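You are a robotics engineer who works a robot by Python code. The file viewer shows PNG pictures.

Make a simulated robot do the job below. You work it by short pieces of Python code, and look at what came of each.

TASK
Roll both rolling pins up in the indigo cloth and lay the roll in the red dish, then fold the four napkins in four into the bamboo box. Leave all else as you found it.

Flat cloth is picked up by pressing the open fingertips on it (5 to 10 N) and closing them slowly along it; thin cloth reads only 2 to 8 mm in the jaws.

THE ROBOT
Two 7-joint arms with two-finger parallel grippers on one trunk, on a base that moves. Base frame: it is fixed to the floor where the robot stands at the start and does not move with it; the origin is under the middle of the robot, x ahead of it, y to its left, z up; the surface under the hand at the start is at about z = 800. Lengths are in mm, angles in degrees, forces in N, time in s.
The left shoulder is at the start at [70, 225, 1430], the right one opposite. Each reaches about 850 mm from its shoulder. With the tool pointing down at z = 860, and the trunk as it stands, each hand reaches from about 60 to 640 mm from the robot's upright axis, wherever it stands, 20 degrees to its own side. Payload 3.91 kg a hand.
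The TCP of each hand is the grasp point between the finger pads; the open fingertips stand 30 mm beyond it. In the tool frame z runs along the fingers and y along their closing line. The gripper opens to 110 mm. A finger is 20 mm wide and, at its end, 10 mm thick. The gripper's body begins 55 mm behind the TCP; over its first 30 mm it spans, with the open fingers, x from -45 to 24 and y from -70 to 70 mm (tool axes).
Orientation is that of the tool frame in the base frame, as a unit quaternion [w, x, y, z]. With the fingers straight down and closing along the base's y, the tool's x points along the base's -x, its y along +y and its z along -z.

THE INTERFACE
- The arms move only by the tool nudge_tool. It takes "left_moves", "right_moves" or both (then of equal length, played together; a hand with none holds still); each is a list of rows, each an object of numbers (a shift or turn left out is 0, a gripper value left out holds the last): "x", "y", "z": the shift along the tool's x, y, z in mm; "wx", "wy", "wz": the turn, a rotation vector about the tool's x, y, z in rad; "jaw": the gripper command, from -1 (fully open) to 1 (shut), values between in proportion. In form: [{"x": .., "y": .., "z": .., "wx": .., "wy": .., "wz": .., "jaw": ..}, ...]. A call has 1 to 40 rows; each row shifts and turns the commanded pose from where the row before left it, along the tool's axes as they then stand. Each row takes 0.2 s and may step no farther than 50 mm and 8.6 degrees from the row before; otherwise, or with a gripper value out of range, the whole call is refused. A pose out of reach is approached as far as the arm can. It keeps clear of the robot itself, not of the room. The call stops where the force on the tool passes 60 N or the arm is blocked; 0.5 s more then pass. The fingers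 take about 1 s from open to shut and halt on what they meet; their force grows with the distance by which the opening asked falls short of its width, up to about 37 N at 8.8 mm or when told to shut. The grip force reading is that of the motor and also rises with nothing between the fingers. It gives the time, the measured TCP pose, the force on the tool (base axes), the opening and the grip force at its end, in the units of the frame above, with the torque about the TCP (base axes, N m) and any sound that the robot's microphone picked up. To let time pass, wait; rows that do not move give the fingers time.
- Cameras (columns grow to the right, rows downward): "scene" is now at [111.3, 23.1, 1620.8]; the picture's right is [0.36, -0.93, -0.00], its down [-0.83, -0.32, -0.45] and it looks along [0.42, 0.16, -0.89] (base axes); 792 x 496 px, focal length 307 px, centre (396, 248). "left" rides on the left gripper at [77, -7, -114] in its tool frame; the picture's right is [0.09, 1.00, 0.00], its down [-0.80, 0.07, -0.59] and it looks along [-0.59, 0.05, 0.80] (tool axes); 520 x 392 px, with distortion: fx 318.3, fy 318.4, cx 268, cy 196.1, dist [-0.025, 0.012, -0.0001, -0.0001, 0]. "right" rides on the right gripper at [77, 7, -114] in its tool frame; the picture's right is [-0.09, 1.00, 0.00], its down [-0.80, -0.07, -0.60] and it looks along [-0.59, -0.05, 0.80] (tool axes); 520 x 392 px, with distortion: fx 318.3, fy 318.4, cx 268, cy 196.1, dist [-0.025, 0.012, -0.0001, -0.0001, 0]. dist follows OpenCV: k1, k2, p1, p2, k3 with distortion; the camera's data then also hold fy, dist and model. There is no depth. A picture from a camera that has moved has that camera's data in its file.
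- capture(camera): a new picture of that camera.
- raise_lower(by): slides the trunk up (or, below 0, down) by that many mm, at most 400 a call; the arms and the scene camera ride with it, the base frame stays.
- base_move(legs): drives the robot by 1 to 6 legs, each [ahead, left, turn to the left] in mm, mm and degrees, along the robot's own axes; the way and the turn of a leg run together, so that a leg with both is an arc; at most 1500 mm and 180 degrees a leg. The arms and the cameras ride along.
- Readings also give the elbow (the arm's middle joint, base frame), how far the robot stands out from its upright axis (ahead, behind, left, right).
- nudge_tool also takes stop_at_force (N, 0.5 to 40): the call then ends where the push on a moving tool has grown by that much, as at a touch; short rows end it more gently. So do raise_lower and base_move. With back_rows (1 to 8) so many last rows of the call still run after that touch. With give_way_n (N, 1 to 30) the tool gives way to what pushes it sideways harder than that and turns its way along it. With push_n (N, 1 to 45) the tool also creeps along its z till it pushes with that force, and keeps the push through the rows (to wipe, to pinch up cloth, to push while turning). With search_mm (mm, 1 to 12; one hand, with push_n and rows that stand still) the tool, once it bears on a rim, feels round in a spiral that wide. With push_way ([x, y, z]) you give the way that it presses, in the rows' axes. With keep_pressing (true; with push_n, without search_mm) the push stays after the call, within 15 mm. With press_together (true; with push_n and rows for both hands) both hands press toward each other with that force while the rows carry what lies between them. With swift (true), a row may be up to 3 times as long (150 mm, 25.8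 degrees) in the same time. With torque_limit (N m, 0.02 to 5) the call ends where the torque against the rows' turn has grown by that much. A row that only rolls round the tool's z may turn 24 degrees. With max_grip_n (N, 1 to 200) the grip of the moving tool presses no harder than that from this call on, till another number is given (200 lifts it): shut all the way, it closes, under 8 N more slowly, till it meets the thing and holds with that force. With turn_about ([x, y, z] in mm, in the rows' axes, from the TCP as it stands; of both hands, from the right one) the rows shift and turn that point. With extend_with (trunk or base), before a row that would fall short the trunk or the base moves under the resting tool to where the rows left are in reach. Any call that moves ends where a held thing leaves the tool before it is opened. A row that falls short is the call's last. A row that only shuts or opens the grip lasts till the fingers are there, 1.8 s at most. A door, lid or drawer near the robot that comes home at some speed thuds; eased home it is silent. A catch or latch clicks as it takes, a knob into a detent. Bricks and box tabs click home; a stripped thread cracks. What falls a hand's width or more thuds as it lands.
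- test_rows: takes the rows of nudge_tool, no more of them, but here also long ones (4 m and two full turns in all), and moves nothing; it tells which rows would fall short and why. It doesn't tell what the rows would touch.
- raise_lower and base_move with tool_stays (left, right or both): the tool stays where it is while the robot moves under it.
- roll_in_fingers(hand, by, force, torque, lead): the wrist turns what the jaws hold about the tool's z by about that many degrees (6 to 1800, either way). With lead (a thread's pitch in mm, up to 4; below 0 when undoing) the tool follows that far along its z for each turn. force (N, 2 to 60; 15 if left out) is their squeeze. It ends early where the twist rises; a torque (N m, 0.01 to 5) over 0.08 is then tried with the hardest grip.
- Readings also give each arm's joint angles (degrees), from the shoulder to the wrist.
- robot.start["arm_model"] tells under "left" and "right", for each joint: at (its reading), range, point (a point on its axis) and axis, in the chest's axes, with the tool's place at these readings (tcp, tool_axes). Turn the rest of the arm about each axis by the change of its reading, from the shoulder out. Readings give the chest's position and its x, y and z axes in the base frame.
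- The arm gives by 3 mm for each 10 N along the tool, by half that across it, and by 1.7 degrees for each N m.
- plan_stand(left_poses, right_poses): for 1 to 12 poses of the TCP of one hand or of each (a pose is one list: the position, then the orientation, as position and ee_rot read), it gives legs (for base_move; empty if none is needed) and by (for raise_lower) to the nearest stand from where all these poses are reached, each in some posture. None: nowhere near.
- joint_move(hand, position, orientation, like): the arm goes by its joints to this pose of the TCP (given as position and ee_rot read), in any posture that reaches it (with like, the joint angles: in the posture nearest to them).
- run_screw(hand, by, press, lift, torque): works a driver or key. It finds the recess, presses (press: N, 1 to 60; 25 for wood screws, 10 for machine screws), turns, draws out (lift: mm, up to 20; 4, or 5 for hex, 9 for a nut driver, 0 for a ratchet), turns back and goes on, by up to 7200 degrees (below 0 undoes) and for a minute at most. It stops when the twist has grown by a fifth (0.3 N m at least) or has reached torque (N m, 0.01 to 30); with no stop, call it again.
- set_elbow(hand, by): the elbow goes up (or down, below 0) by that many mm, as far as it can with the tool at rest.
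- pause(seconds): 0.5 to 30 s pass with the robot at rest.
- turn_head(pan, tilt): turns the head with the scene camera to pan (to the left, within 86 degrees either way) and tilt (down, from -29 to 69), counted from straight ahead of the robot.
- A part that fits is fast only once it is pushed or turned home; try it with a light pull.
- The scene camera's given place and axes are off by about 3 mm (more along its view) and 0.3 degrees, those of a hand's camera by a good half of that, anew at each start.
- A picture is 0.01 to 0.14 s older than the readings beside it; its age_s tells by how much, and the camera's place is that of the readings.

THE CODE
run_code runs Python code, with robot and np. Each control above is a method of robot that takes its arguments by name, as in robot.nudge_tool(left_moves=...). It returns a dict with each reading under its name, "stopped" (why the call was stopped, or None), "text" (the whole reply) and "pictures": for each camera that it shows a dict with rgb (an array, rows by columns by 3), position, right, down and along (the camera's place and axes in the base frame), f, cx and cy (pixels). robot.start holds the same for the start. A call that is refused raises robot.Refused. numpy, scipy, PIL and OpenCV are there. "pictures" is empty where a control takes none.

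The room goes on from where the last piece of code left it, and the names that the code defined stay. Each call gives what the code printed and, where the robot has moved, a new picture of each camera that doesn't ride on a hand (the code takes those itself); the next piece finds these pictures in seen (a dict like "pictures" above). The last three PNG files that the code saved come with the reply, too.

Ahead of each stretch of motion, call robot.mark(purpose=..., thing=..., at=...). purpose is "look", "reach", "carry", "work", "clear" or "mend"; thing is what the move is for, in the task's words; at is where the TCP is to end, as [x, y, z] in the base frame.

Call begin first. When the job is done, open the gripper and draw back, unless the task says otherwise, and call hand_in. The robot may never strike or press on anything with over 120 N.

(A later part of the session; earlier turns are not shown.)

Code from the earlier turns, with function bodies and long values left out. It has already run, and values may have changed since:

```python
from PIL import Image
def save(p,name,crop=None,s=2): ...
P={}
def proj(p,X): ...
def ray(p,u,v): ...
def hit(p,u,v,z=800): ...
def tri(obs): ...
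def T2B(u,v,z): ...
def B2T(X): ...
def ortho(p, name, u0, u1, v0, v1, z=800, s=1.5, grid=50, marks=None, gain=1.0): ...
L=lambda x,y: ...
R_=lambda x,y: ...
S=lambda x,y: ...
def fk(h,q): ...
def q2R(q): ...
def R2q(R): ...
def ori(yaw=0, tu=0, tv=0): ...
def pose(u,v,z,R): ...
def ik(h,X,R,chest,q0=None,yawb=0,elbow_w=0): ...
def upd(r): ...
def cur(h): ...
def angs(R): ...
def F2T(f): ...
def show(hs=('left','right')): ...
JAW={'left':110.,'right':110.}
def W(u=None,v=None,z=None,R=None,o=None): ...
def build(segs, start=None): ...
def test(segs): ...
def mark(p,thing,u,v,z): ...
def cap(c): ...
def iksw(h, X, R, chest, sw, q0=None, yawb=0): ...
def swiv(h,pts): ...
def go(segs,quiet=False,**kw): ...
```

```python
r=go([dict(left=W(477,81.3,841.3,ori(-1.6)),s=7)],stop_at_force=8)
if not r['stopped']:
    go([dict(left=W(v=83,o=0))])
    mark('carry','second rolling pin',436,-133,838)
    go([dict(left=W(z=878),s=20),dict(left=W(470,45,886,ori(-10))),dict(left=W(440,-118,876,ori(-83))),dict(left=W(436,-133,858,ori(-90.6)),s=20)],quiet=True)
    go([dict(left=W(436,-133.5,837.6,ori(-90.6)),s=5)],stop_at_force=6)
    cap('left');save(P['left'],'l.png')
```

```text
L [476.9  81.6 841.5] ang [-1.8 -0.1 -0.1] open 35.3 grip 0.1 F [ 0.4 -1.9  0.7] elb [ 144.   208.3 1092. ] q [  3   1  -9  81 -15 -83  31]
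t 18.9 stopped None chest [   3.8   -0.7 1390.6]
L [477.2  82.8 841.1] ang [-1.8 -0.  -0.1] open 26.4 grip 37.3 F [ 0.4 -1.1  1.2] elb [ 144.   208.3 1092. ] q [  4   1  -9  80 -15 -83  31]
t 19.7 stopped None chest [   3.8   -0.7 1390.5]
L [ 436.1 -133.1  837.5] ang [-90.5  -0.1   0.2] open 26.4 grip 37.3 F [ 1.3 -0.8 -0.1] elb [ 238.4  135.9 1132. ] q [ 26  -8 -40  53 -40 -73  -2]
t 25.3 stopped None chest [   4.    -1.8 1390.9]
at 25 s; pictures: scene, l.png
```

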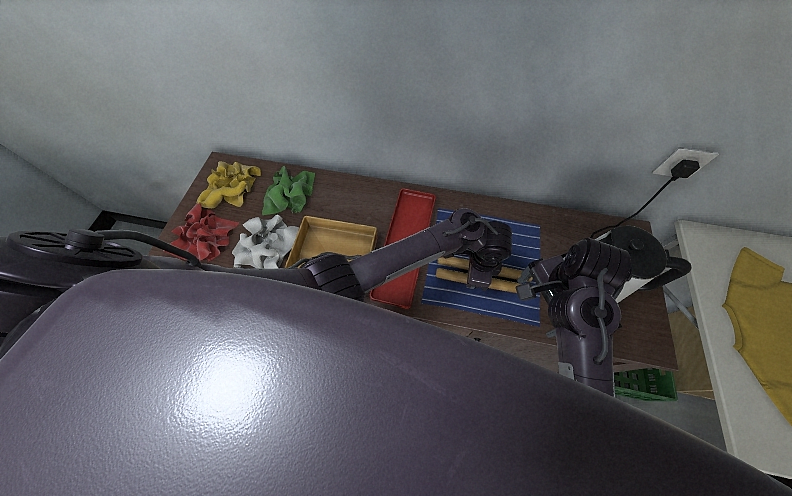

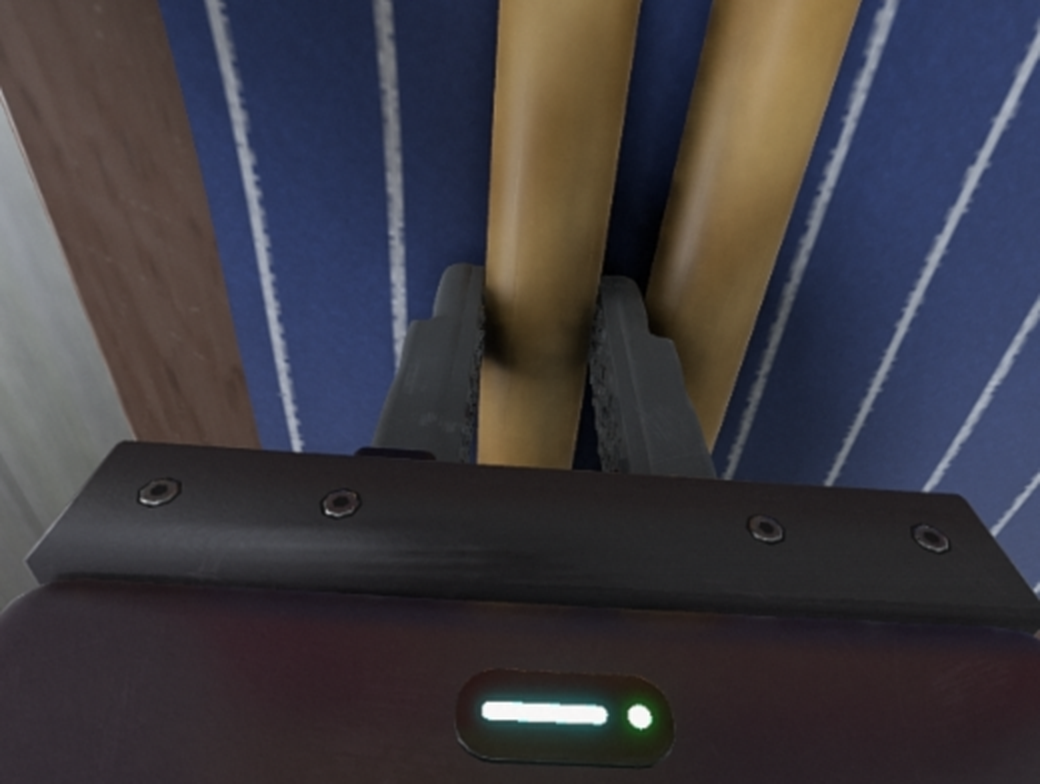

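```python
mark('clear','second rolling pin',436,-133,866)
go([dict(left=W(o=31.5))],quiet=True)
mark('reach','indigo cloth, near edge',377,-75,831)
segs=[dict(left=W(z=866),right=W(o=36),s=15),dict(left=W(392,-85,866,o=36),right=W(362,-254,935,ori(-68)),s=30),dict(left=W(377,-75,840,ori(-90.4)),right=W(377,-254,855,ori(-90.4)),s=30),dict(right=W(z=840),s=15)]
r=test(segs)
if 'short' not in r['text']:
    go(segs)
    cap('left');save(P['left'],'l.png');cap('right');save(P['right'],'r.png')
    ortho(cap('scene'),'s.png',300,750,-400,150,z=801,s=2)
```

```text
9 rows: every row is in reach
L [376.9 -74.4 839.4] ang [-90.5  -0.   -0.2] open 36.3 grip 0.1 F [ 1.2 -2.   1.3] elb [ 178.3  195.5 1100. ] q [ 11   2 -37  75 -48 -79   3]
R [ 376.2 -253.1  840.2] ang [-90.4  -0.1   0.1] open 36.3 grip 0.1 F [ 0.2  0.1 -0.1] elb [  25.9 -217.1 1091. ] q [ -5  -2  -9  89  28 -83  62]
t 28.9 stopped None chest [   3.7   -1.2 1390.8]
at 29 s; pictures: scene, l.png, r.png, s.png
```

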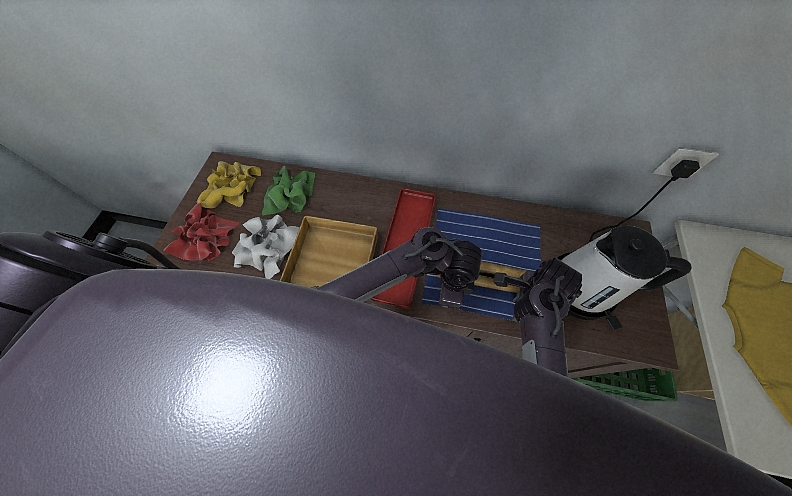

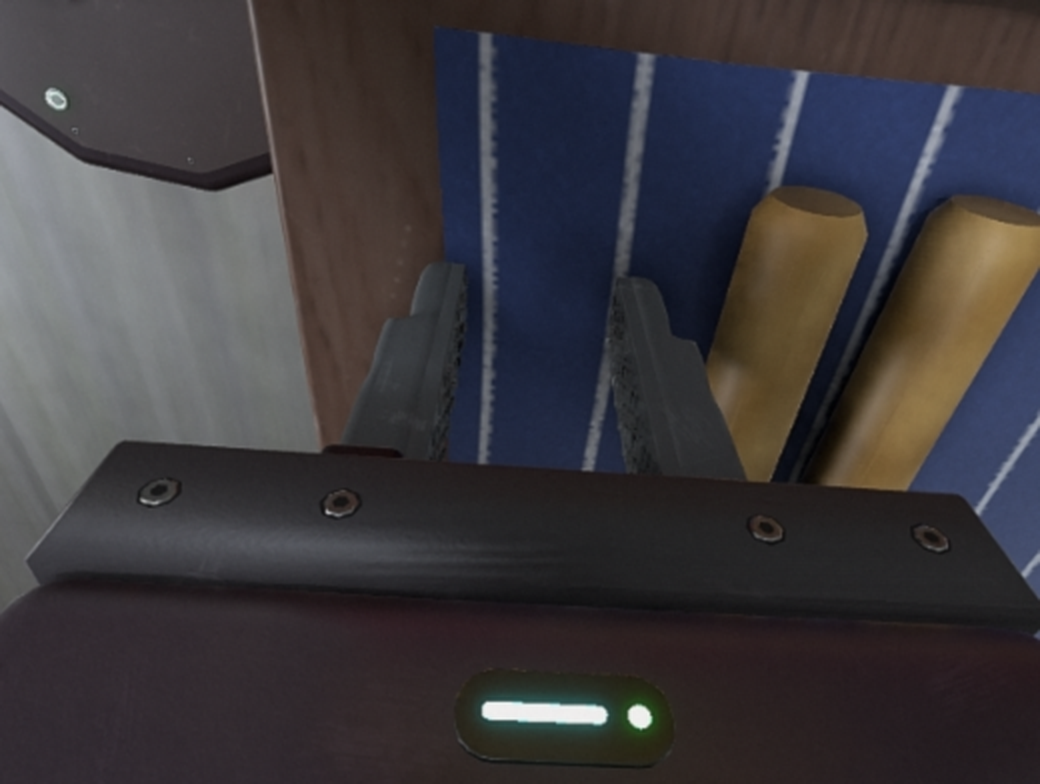

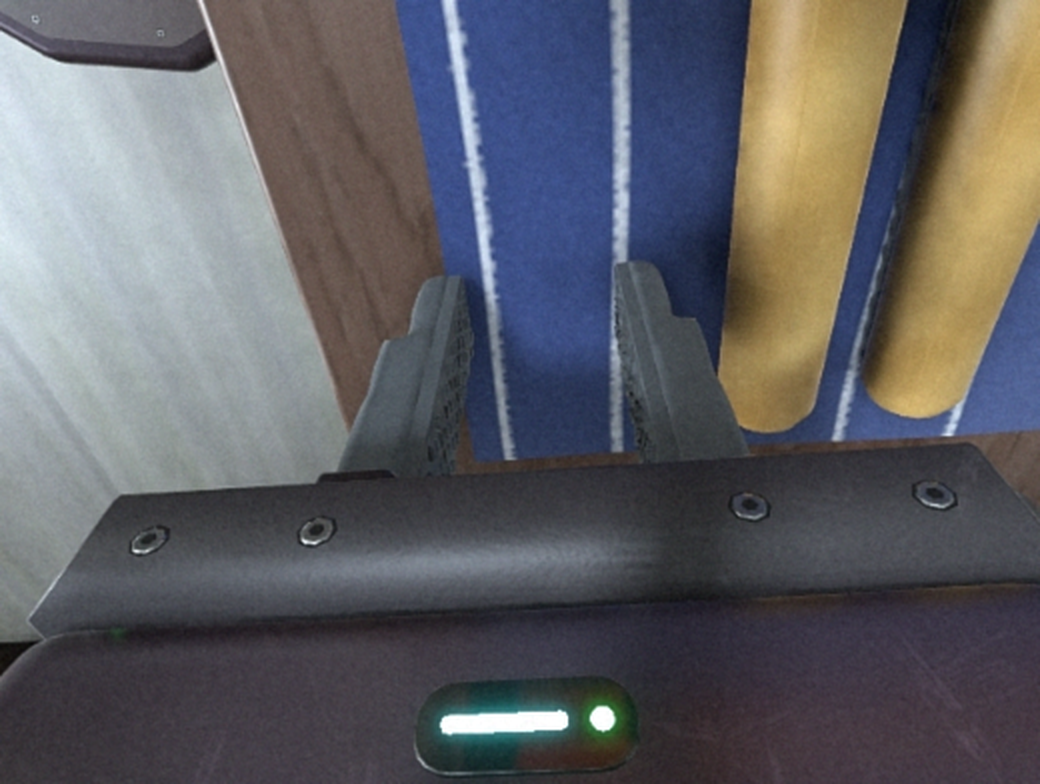

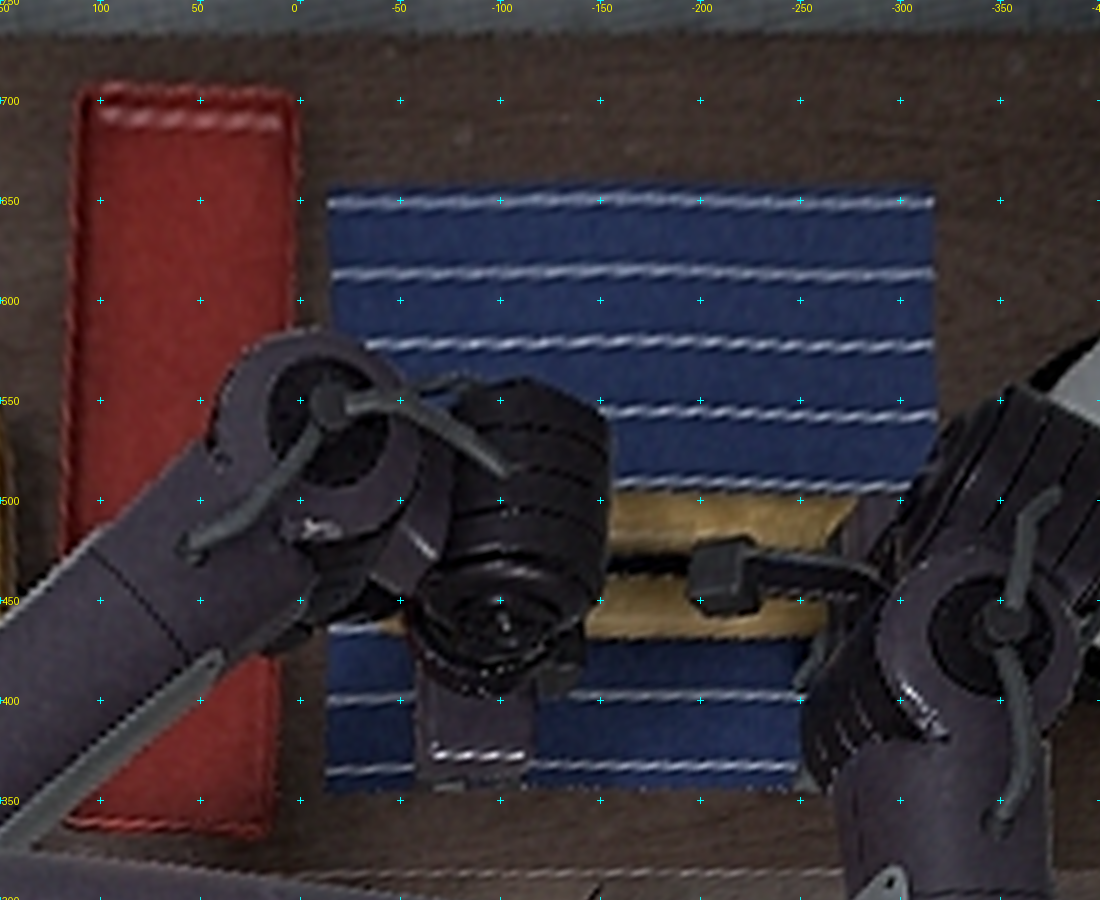

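```python
def pinch(hs,fix=None,push=7,step=4,pre=4):
    # fix: {hand: table-frame unit vector toward the finger that is to stay still}
    rows={};n=0
    for h in hs:
        o=JAW[h];seq=[o]*pre
        while seq[-1]-step>=12: seq.append(seq[-1]-step)
        seq+=[0]*4
        R=cur(h)[1];d=R.inv().apply(T2B(*fix[h])) if fix and h in fix else np.zeros(3)
        eff=np.maximum(np.array([o,o]+seq[:-1]),3.0);rr=[]
        for i,s in enumerate(seq):
            k=(eff[i]-eff[i+1])/2
            rr.append(dict(x=float(d[0]*k),y=float(d[1]*k),z=float(d[2]*k),jaw=float(1-2*s/110)))
        rows[h+'_moves']=rr;n=max(n,len(rr));JAW[h]=0
    for k in rows: rows[k]+= [dict(jaw=1.0)]*(n-len(rows[k]))
    r=upd(robot.nudge_tool(**rows,push_n=push))
    print([l for l in r['text'].split('\n') if not any(l.startswith(k) for k in('t:','left_','right_','trunk t','robot x','stands','chest','head pan','left joints allow','right joints allow'))])
    show(hs);return r
def both(name='h.png',s=1.5,crop=(0,0,520,250)):
    ims=[Image.fromarray(cap(c)['rgb']).crop(crop) for c in('left','right')]
    w,h=ims[0].size;im=Image.new('RGB',(2*w,h));im.paste(ims[0],(0,0));im.paste(ims[1],(w,0))
    im.resize((int(2*w*s),int(h*s)),Image.LANCZOS).save(name)
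go([dict(left=W(377,-75,833),right=W(377,-254,833),s=8)],quiet=True)
pinch(['left','right'],fix={'left':(1,0,0),'right':(1,0,0)})
both()
```

```text
[]
L [393.5 -75.7 831.1] ang [-90.6  -0.2   0.1] open 2.0 grip 37.1 F [-1.6 -0.6  6. ] elb [ 194.8  190.8 1104. ] q [ 15   2 -38  70 -47 -76   2]
R [ 393.1 -254.1  831.2] ang [-90.5   0.2  -0. ] open 1.7 grip 37.6 F [-1.  -1.7  3.9] elb [  47.7 -213.7 1091. ] q [ -2  -4  -8  83  27 -81  62]
t 33.1 stopped None chest [   1.7   -0.4 1390.9]
at 33 s; pictures: scene, h.png
```

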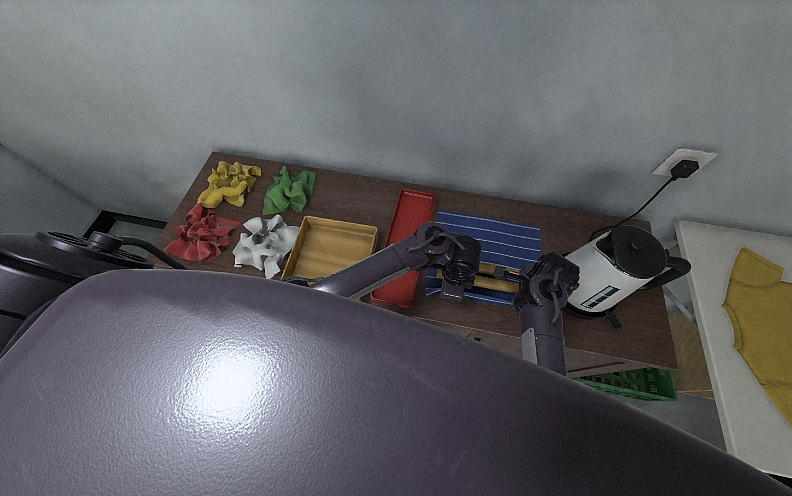

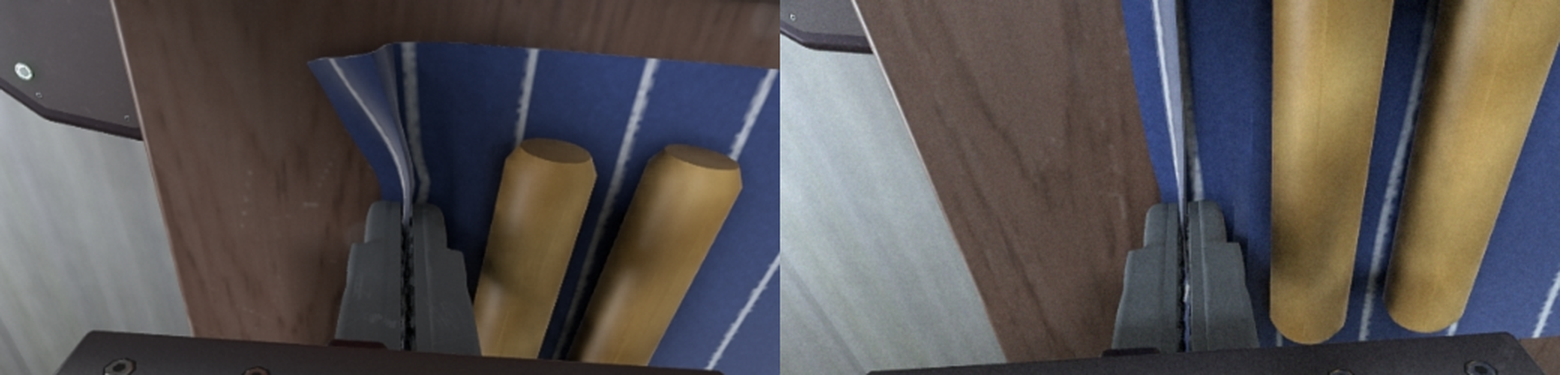

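```python
def WT(u,v,z,R,o=None):
    d=B2T(R.apply([0,0,30.])); return W(u-d[0],v-d[1],z-d[2],R,o)
def tip(h):
    p,R=cur(h); return p+B2T(R.apply([0,0,30.]))
def two(u,z,tu,vl=-75.5,vr=-254,o=None,**k): return dict(left=WT(u,vl,z,ori(-90.5,tu),o),right=WT(u,vr,z,ori(-90.5,tu),o),**k)
segs=[two(398,816,0,s=9),two(407,829,0,s=9),two(422,837,3,s=9),two(450,837,10,s=8),two(474,836,15,s=7)]
r=test(segs)
if 'short' not in r['text']:
    mark('work','indigo cloth, first flap over the pins',482,-75,865)
    go(segs); both()
    ortho(cap('scene'),'s.png',300,750,-400,150,z=815,s=2)
```

```text
15 rows: every row is in reach
L [482.2 -75.  860.7] ang [-90.4  14.7  -0.3] open 2.0 grip 36.9 F [ 1.  -1.   1.8] elb [ 279.3  120.  1163. ] q [ 35 -11 -14  36 -54 -83 -10]
R [ 482.  -253.5  862.6] ang [-90.5  14.7  -0.1] open 1.7 grip 36.6 F [-0.1  0.7 -0.3] elb [ 181.3 -233.7 1129. ] q [ 26  -4 -11  54  25 -95  67]
t 36.7 stopped None chest [   5.4   -1.4 1390.5]
at 37 s; pictures: scene, h.png, s.png
```

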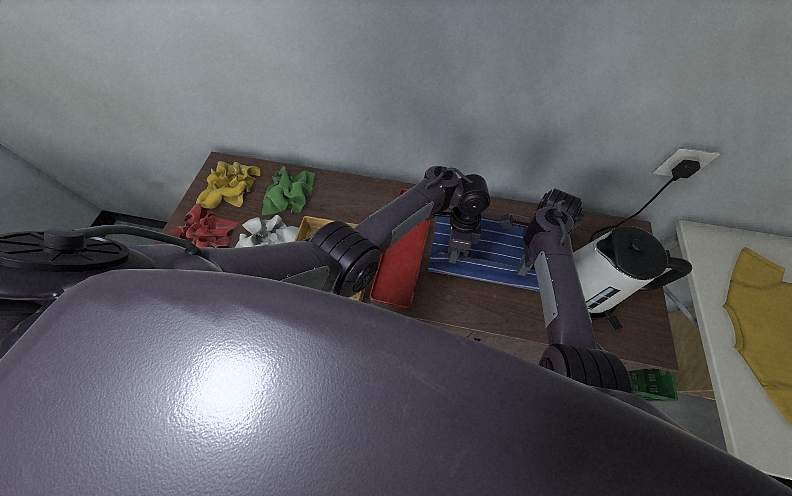

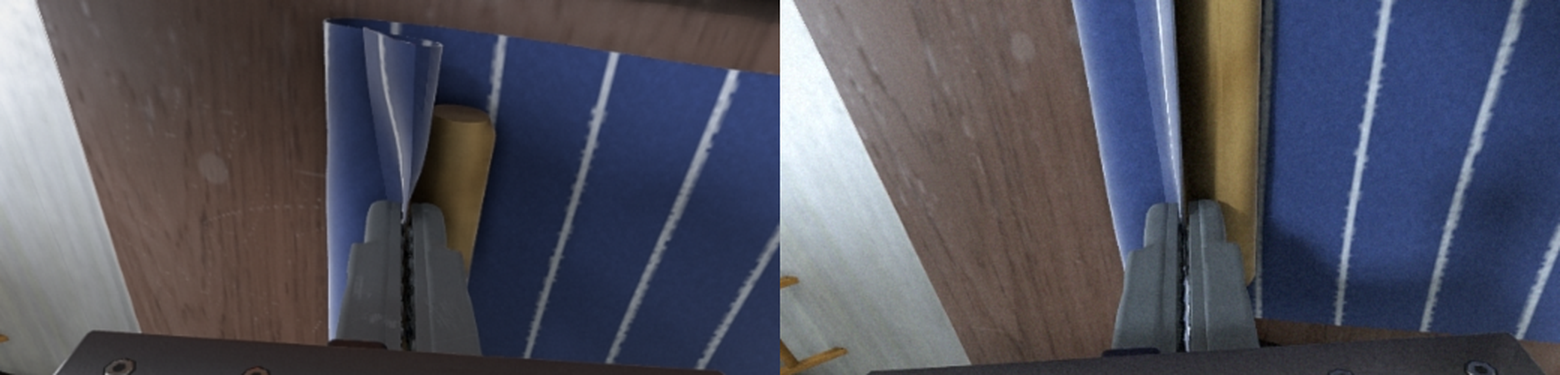

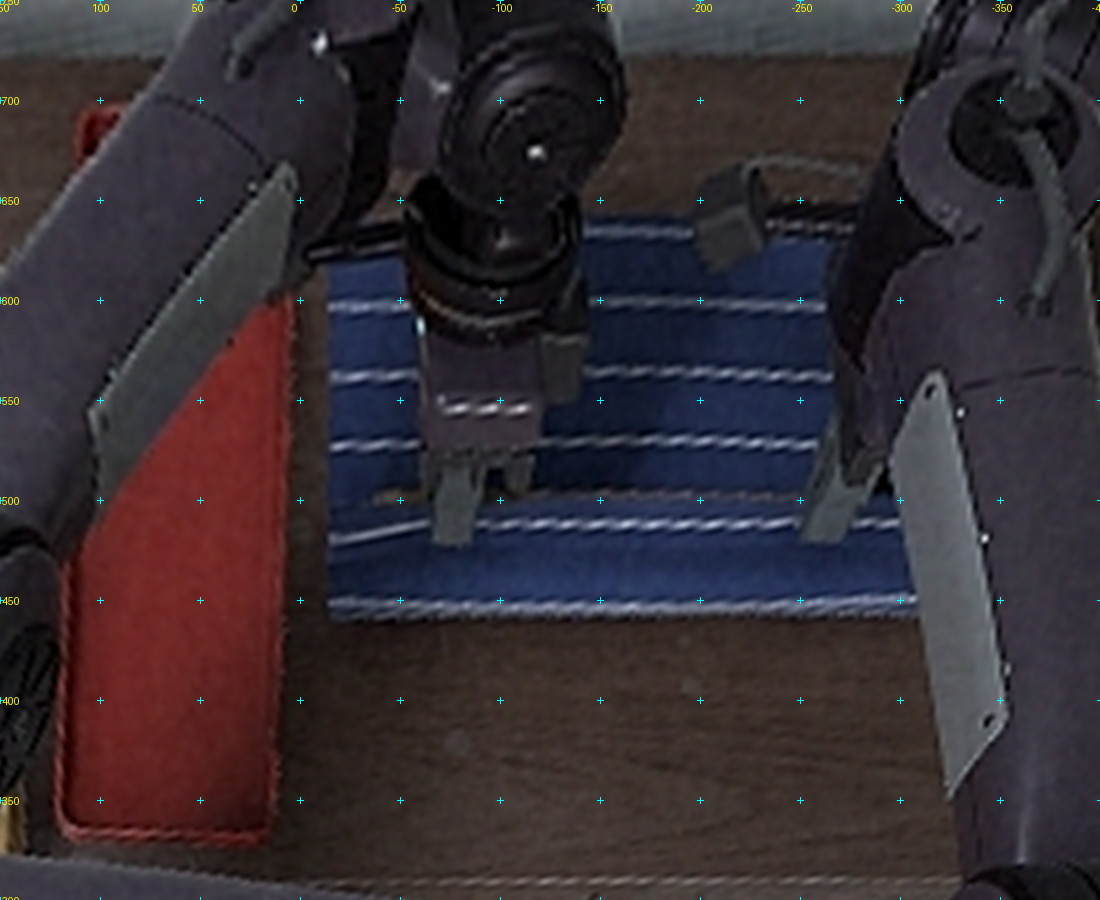

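```python
print(B2T(hit(P['left'],462/1.5,113/1.5,814.5)),B2T(hit(P['right'],(1260-780)/1.5,150/1.5,814.5)),B2T(hit(P['left'],327/1.5,150/1.5,814.5)),B2T(hit(P['right'],(1103-780)/1.5,150/1.5,814.5)))
go([two(477,835,15,o=14,n=3)]); both()
```

```text
[488.1 -40.5 814.5] [ 498.8 -234.3  814.5] [441.7 -60.4 814.5] [ 441.9 -234.1  814.5]
L [484.7 -75.6 864.5] ang [-90.5  15.5   0.3] open 13.9 grip 0.2 F [0.2 0.3 1.1] elb [ 282.1  118.5 1165. ] q [ 36 -11 -12  35 -55 -84 -10]
R [ 484.6 -254.1  862.9] ang [-90.6  15.2   0.1] open 13.9 grip 0.0 F [ 0.9  1.3 -0.8] elb [ 185.2 -234.4 1132. ] q [ 27  -4 -12  53  25 -95  68]
t 38.5 stopped None chest [   5.9   -1.6 1390.5]
at 39 s; pictures: scene, h.png
```

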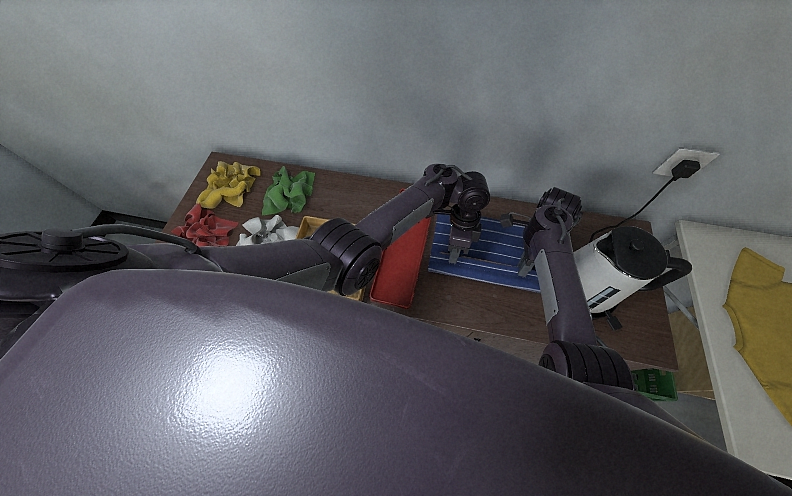

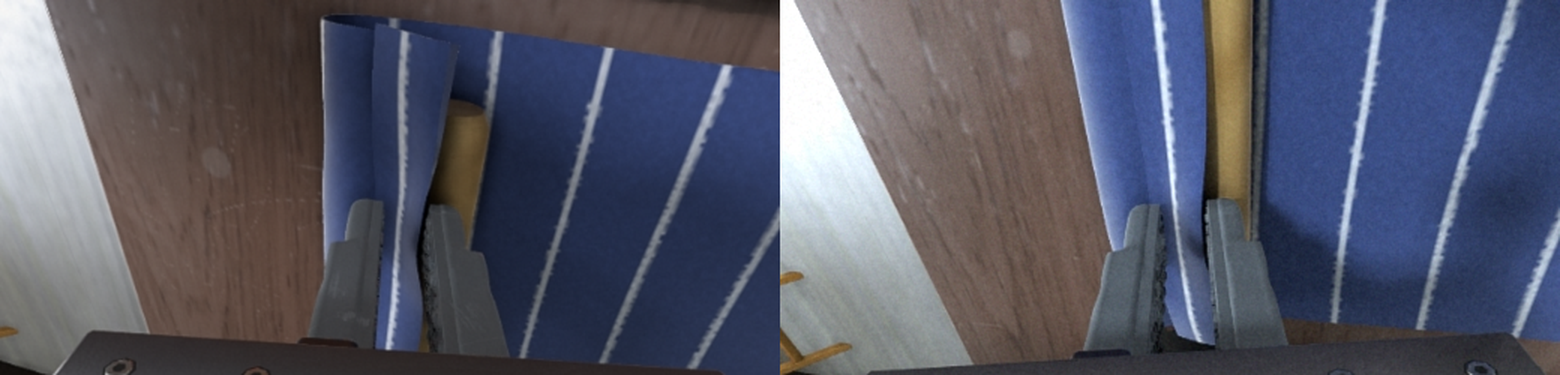

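```python
mark('clear','indigo cloth, first flap',485,-75,880)
go([two(478,848,12,o=50,n=3)]); both()
```

```text
L [483.3 -74.3 877.4] ang [-90.5  12.1   0. ] open 49.8 grip 0.1 F [ 1.4 -1.1  1.6] elb [ 266.7  123.1 1153. ] q [ 32 -11 -12  44 -59 -86  -6]
R [ 484.4 -253.8  877.6] ang [-90.4  12.1  -0.1] open 49.8 grip 0.1 F [ 0.6  0.6 -0.4] elb [ 170.7 -236.1 1124. ] q [ 23  -3 -12  60  26 -96  67]
t 39.6 stopped None chest [   5.6   -1.4 1390.5]
at 40 s; pictures: scene, h.png
```

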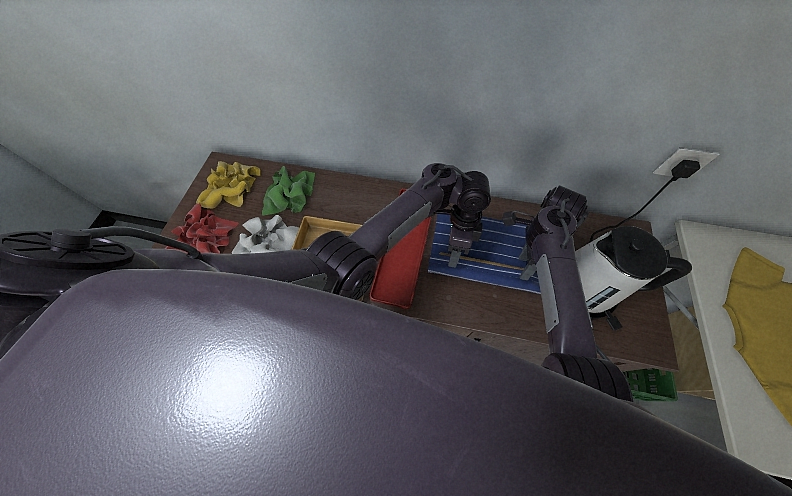

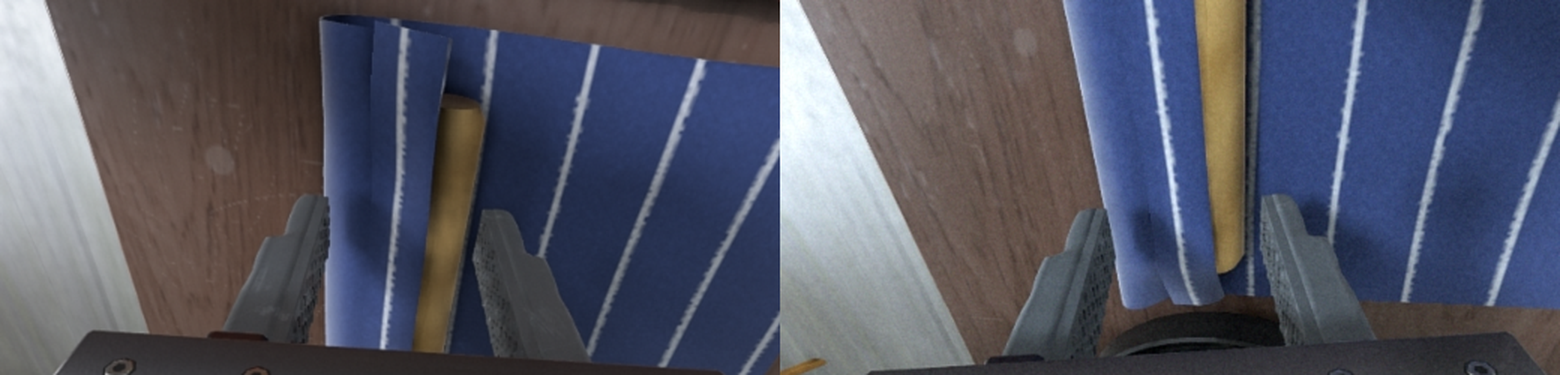

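```python
mark('work','indigo cloth, smoothing the flap over the pins',535,-75,861)
go([two(480,840,4,s=8),two(481,832,0,s=5)])
both('h0.png')
go([two(483,831.2,0,s=5),two(508,831.2,0,s=5)])
both()
```

```text
L [481.5 -76.7 862.1] ang [-90.4  -0.4  -0.3] open 49.8 grip 0.1 F [1.7 0.1 0. ] elb [ 248.6  160.6 1131. ] q [ 26  -3 -31  57 -51 -77  -2]
R [ 481.1 -254.4  861.8] ang [-90.5  -0.   -0. ] open 49.8 grip 0.1 F [ 0.  -0.6 -0.4] elb [ 128.6 -221.  1106. ] q [ 14  -5  -8  70  26 -84  64]
t 41.0 stopped None chest [   5.2   -1.5 1390.5]
L [508.  -75.2 861.2] ang [-90.5   0.1   0.1] open 49.8 grip 0.0 F [0.1 0.1 0.2] elb [ 268.6  153.2 1144. ] q [ 31  -4 -30  50 -49 -74  -5]
R [ 508.1 -254.4  861.6] ang [-90.5  -0.   -0. ] open 49.8 grip 0.0 F [-0.6  0.6 -0.6] elb [ 156.3 -219.5 1117. ] q [ 20  -6  -7  63  25 -82  65]
t 42.7 stopped None chest [   6.    -1.5 1390.5]
at 43 s; pictures: scene, h0.png, h.png
```

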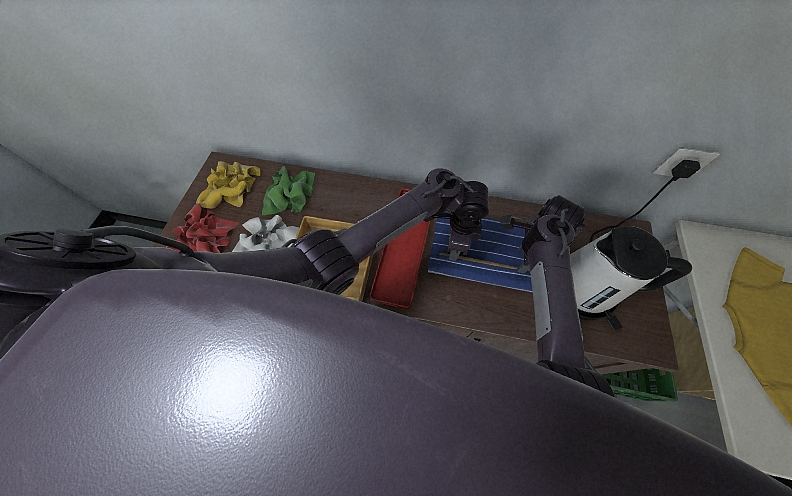

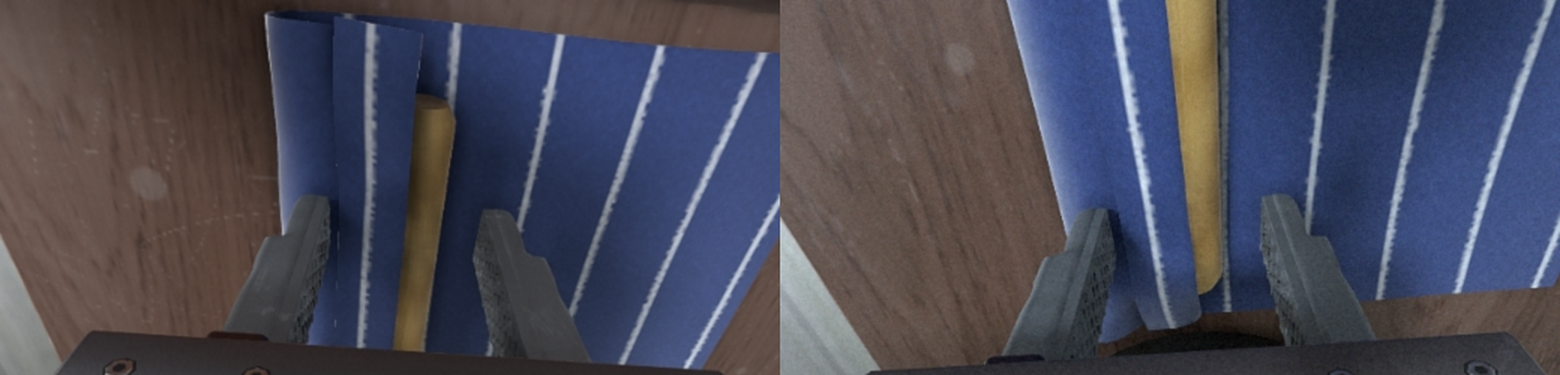

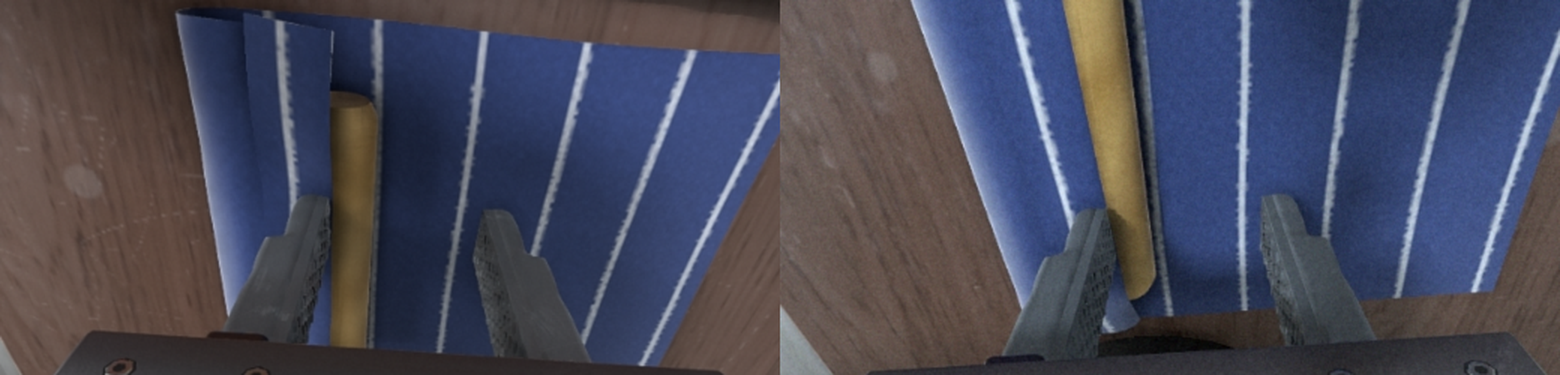

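```python
save(P['left'],'l.png',(100,0,300,150),6)
save(P['right'],'r.png',(130,110,290,240),7)
```

```text
at 43 s; pictures: l.png, r.png
```

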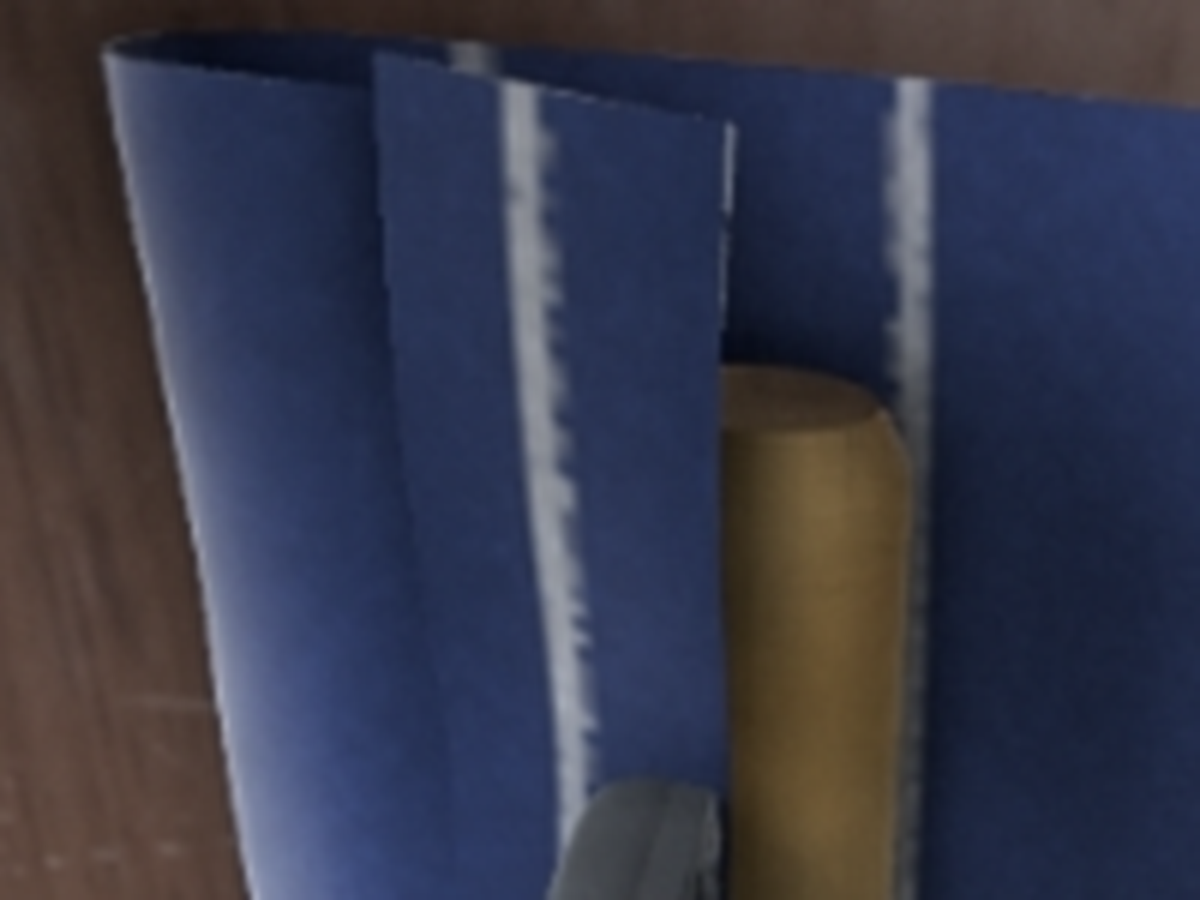

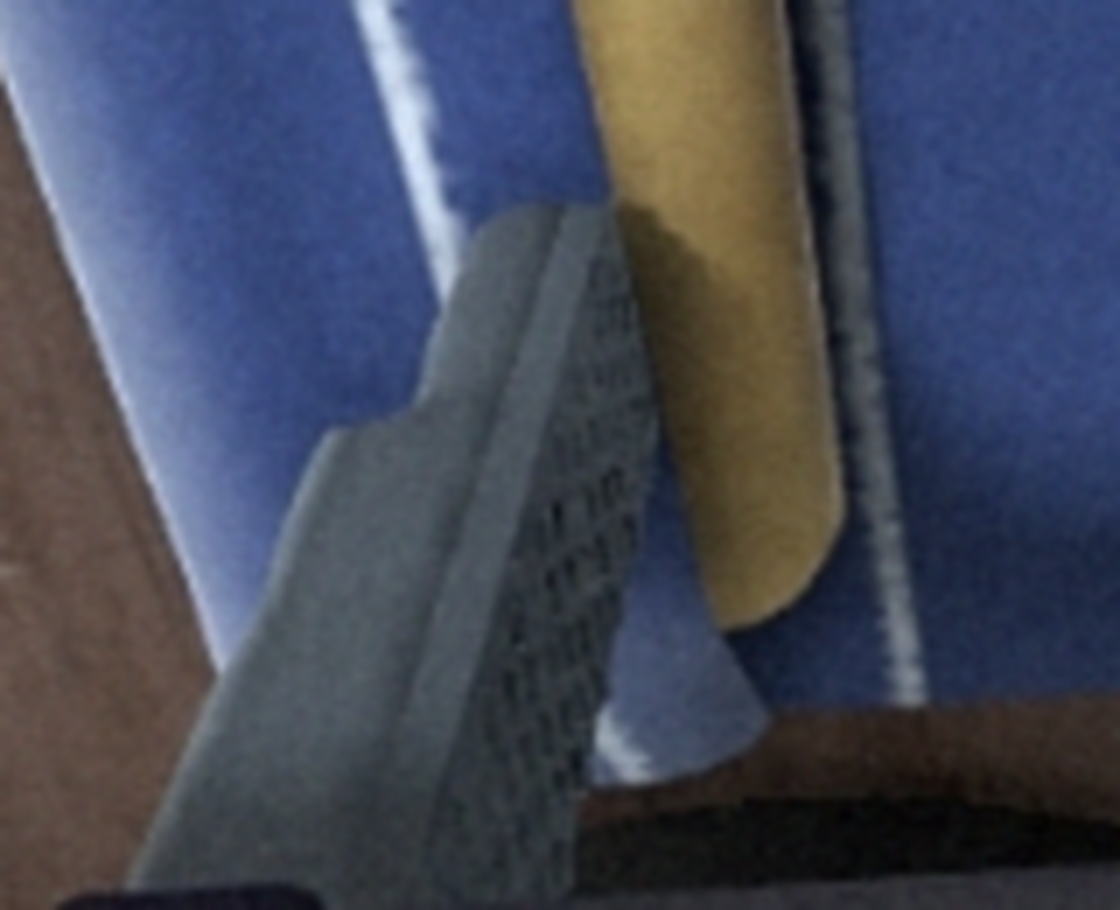

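```python
def campose(h,p,R):
    c=P[h];p0,R0=cur(h);D=R*R0.inv()
    q=dict(c);q['position']=T2B(*p)+D.apply(c['position']-T2B(*p0))
    for k in('right','down','along'):q[k]=D.apply(c[k])
    return q
c1=campose('left',(481.5,-76.7,862.1),ori(-90.4,-0.4,-0.3));c2=P['left'];c0=campose('left',(483.3,-74.3,877.4),ori(-90.5,12.1,0))
Image.open('h0.png').crop((240,0,480,130)).resize((1440,780),Image.LANCZOS).save('a.png')
for n,a,b in [('A',(335,16),(376,53)),('B',(421,34),(730,122)),('rear',(266,14),(106,53)),('stripe hem',(371,24),(518,83)),('base stripe',(455,23),(915,78))]:
    X,e=tri([(c1,a[0]/1.5-.5,a[1]/1.5-.5),(c2,100+b[0]/6-.5,b[1]/6-.5)]);print(n,B2T(X),e)
```

```text
A [457.9 -18.3 815.9] [array([ 0. , -0.1]), array([0.1, 0.1])]
B [483.5 -21.  815.6] [array([ 0. , -0.3]), array([0.1, 0.3])]
rear [437.2 -19.9 813.4] [array([0.1, 0.5]), array([-0.1, -0.5])]
stripe hem [468.6 -19.3 818.3] [array([ 0. , -0.2]), array([0.1, 0.3])]
base stripe [496.  -19.9 790.4] [array([ 0. , -0.2]), array([0. , 0.2])]
at 43 s; pictures: a.png
```

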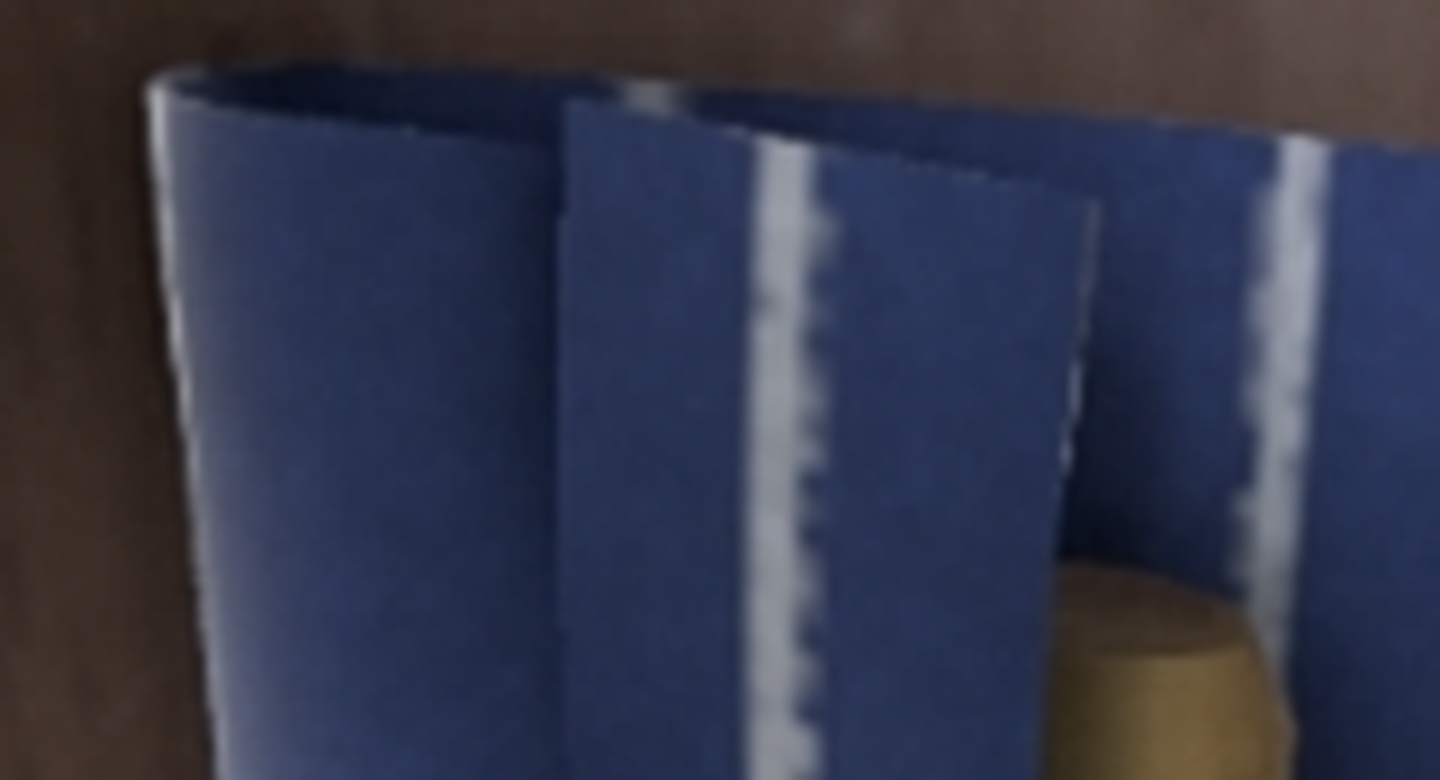

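```python
def WP(u,v,z,R,loc,o=None):
    d=B2T(R.apply(loc)); return W(u-d[0],v-d[1],z-d[2],R,o)
N=lambda u,v,z,tu: WP(u,v,z,ori(-90.5,tu),[0,-25,30])
mark('mend','indigo cloth, folded-back hem of the first flap',480,-19,855)
segs=[dict(left=N(478,-65,842,-2),right=W(525,-254,875),s=15),dict(left=N(450,-22,838,-15),right=W(570,-254,890,o=36),s=20),dict(left=N(449,-19,820,-15),s=7)]
r=test(segs)
if 'short' not in r['text']:
    go(segs); cap('left');save(P['left'],'l0.png',(100,30,400,230),3.5)
    go([dict(left=N(460,-19,820,-15),s=4),dict(left=N(466,-19,824,-15),s=4),dict(left=N(472,-19,830,-15),s=4)])
    cap('left');save(P['left'],'l.png',(100,30,400,230),3.5)
```

```text
8 rows: every row is in reach
L [464.8 -18.8 855.4] ang [-90.4 -15.1   0.1] open 49.8 grip 0.1 F [2.9 0.1 0.6] elb [ 226.3  264.6 1121. ] q [ 20  17 -48  81 -38 -69   4]
R [ 569.6 -253.8  890. ] ang [-90.5   0.2  -0. ] open 35.6 grip 0.0 F [ 1.  -0.3 -0.7] elb [ 218.7 -221.7 1155. ] q [ 34  -8  -5  47  23 -81  67]
t 45.4 stopped None chest [   5.7   -0.7 1390.5]
L [488.7 -20.2 864.8] ang [-90.4 -15.1   0.1] open 49.8 grip 0.0 F [ 1.6 -2.1 -0.4] elb [ 235.6  253.9 1123. ] q [ 22  15 -46  78 -40 -69   2]
t 47.3 stopped None chest [   5.8   -0.9 1390.5]
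at 47 s; pictures: scene, l0.png, l.png
```

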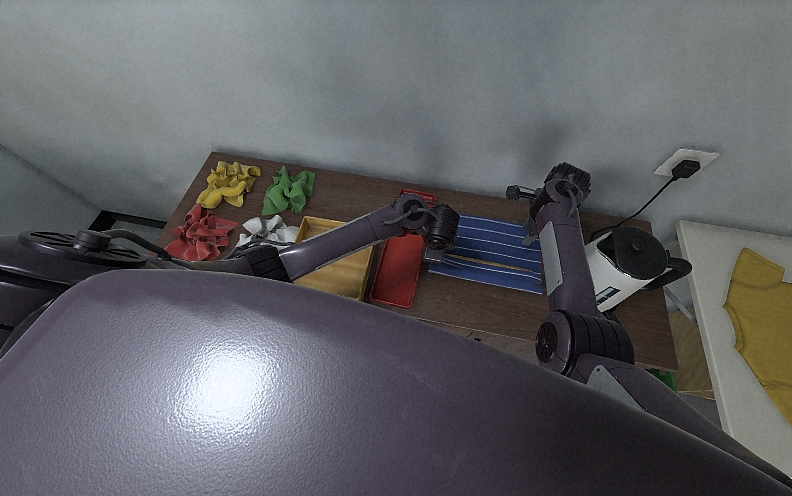

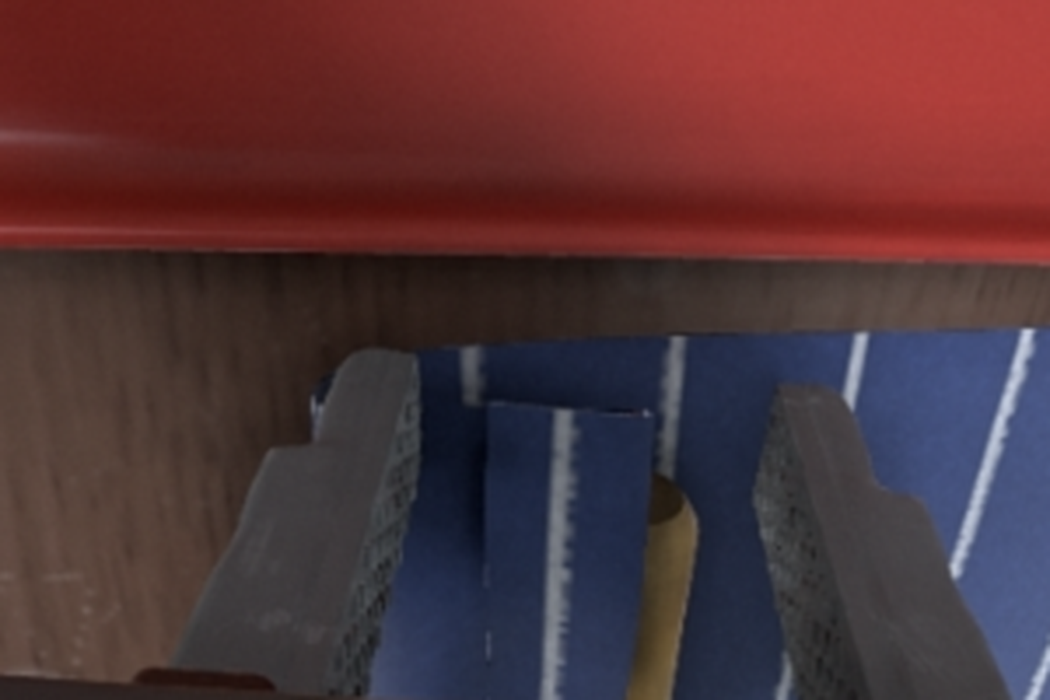

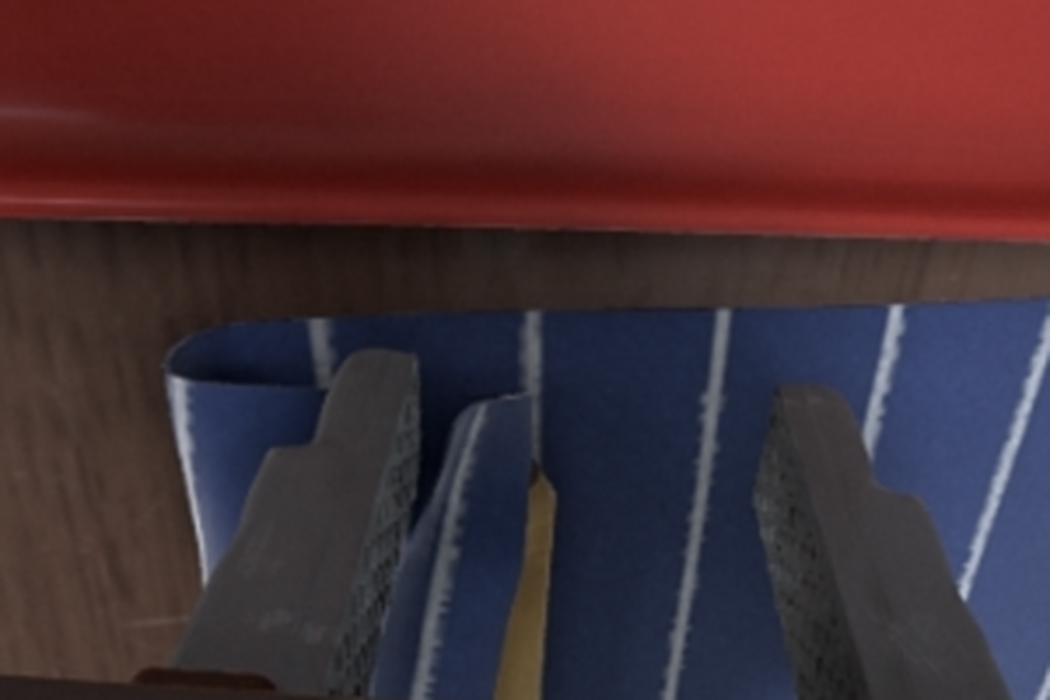

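```python
save(P['left'],'l.png',(130,100,300,240),7)
cap('right');save(P['right'],'r.png',(0,0,520,250),2.5)
ortho(cap('scene'),'s.png',380,700,-350,50,z=825,s=3,gain=1.4)
```

```text
at 47 s; pictures: l.png, r.png, s.png
```

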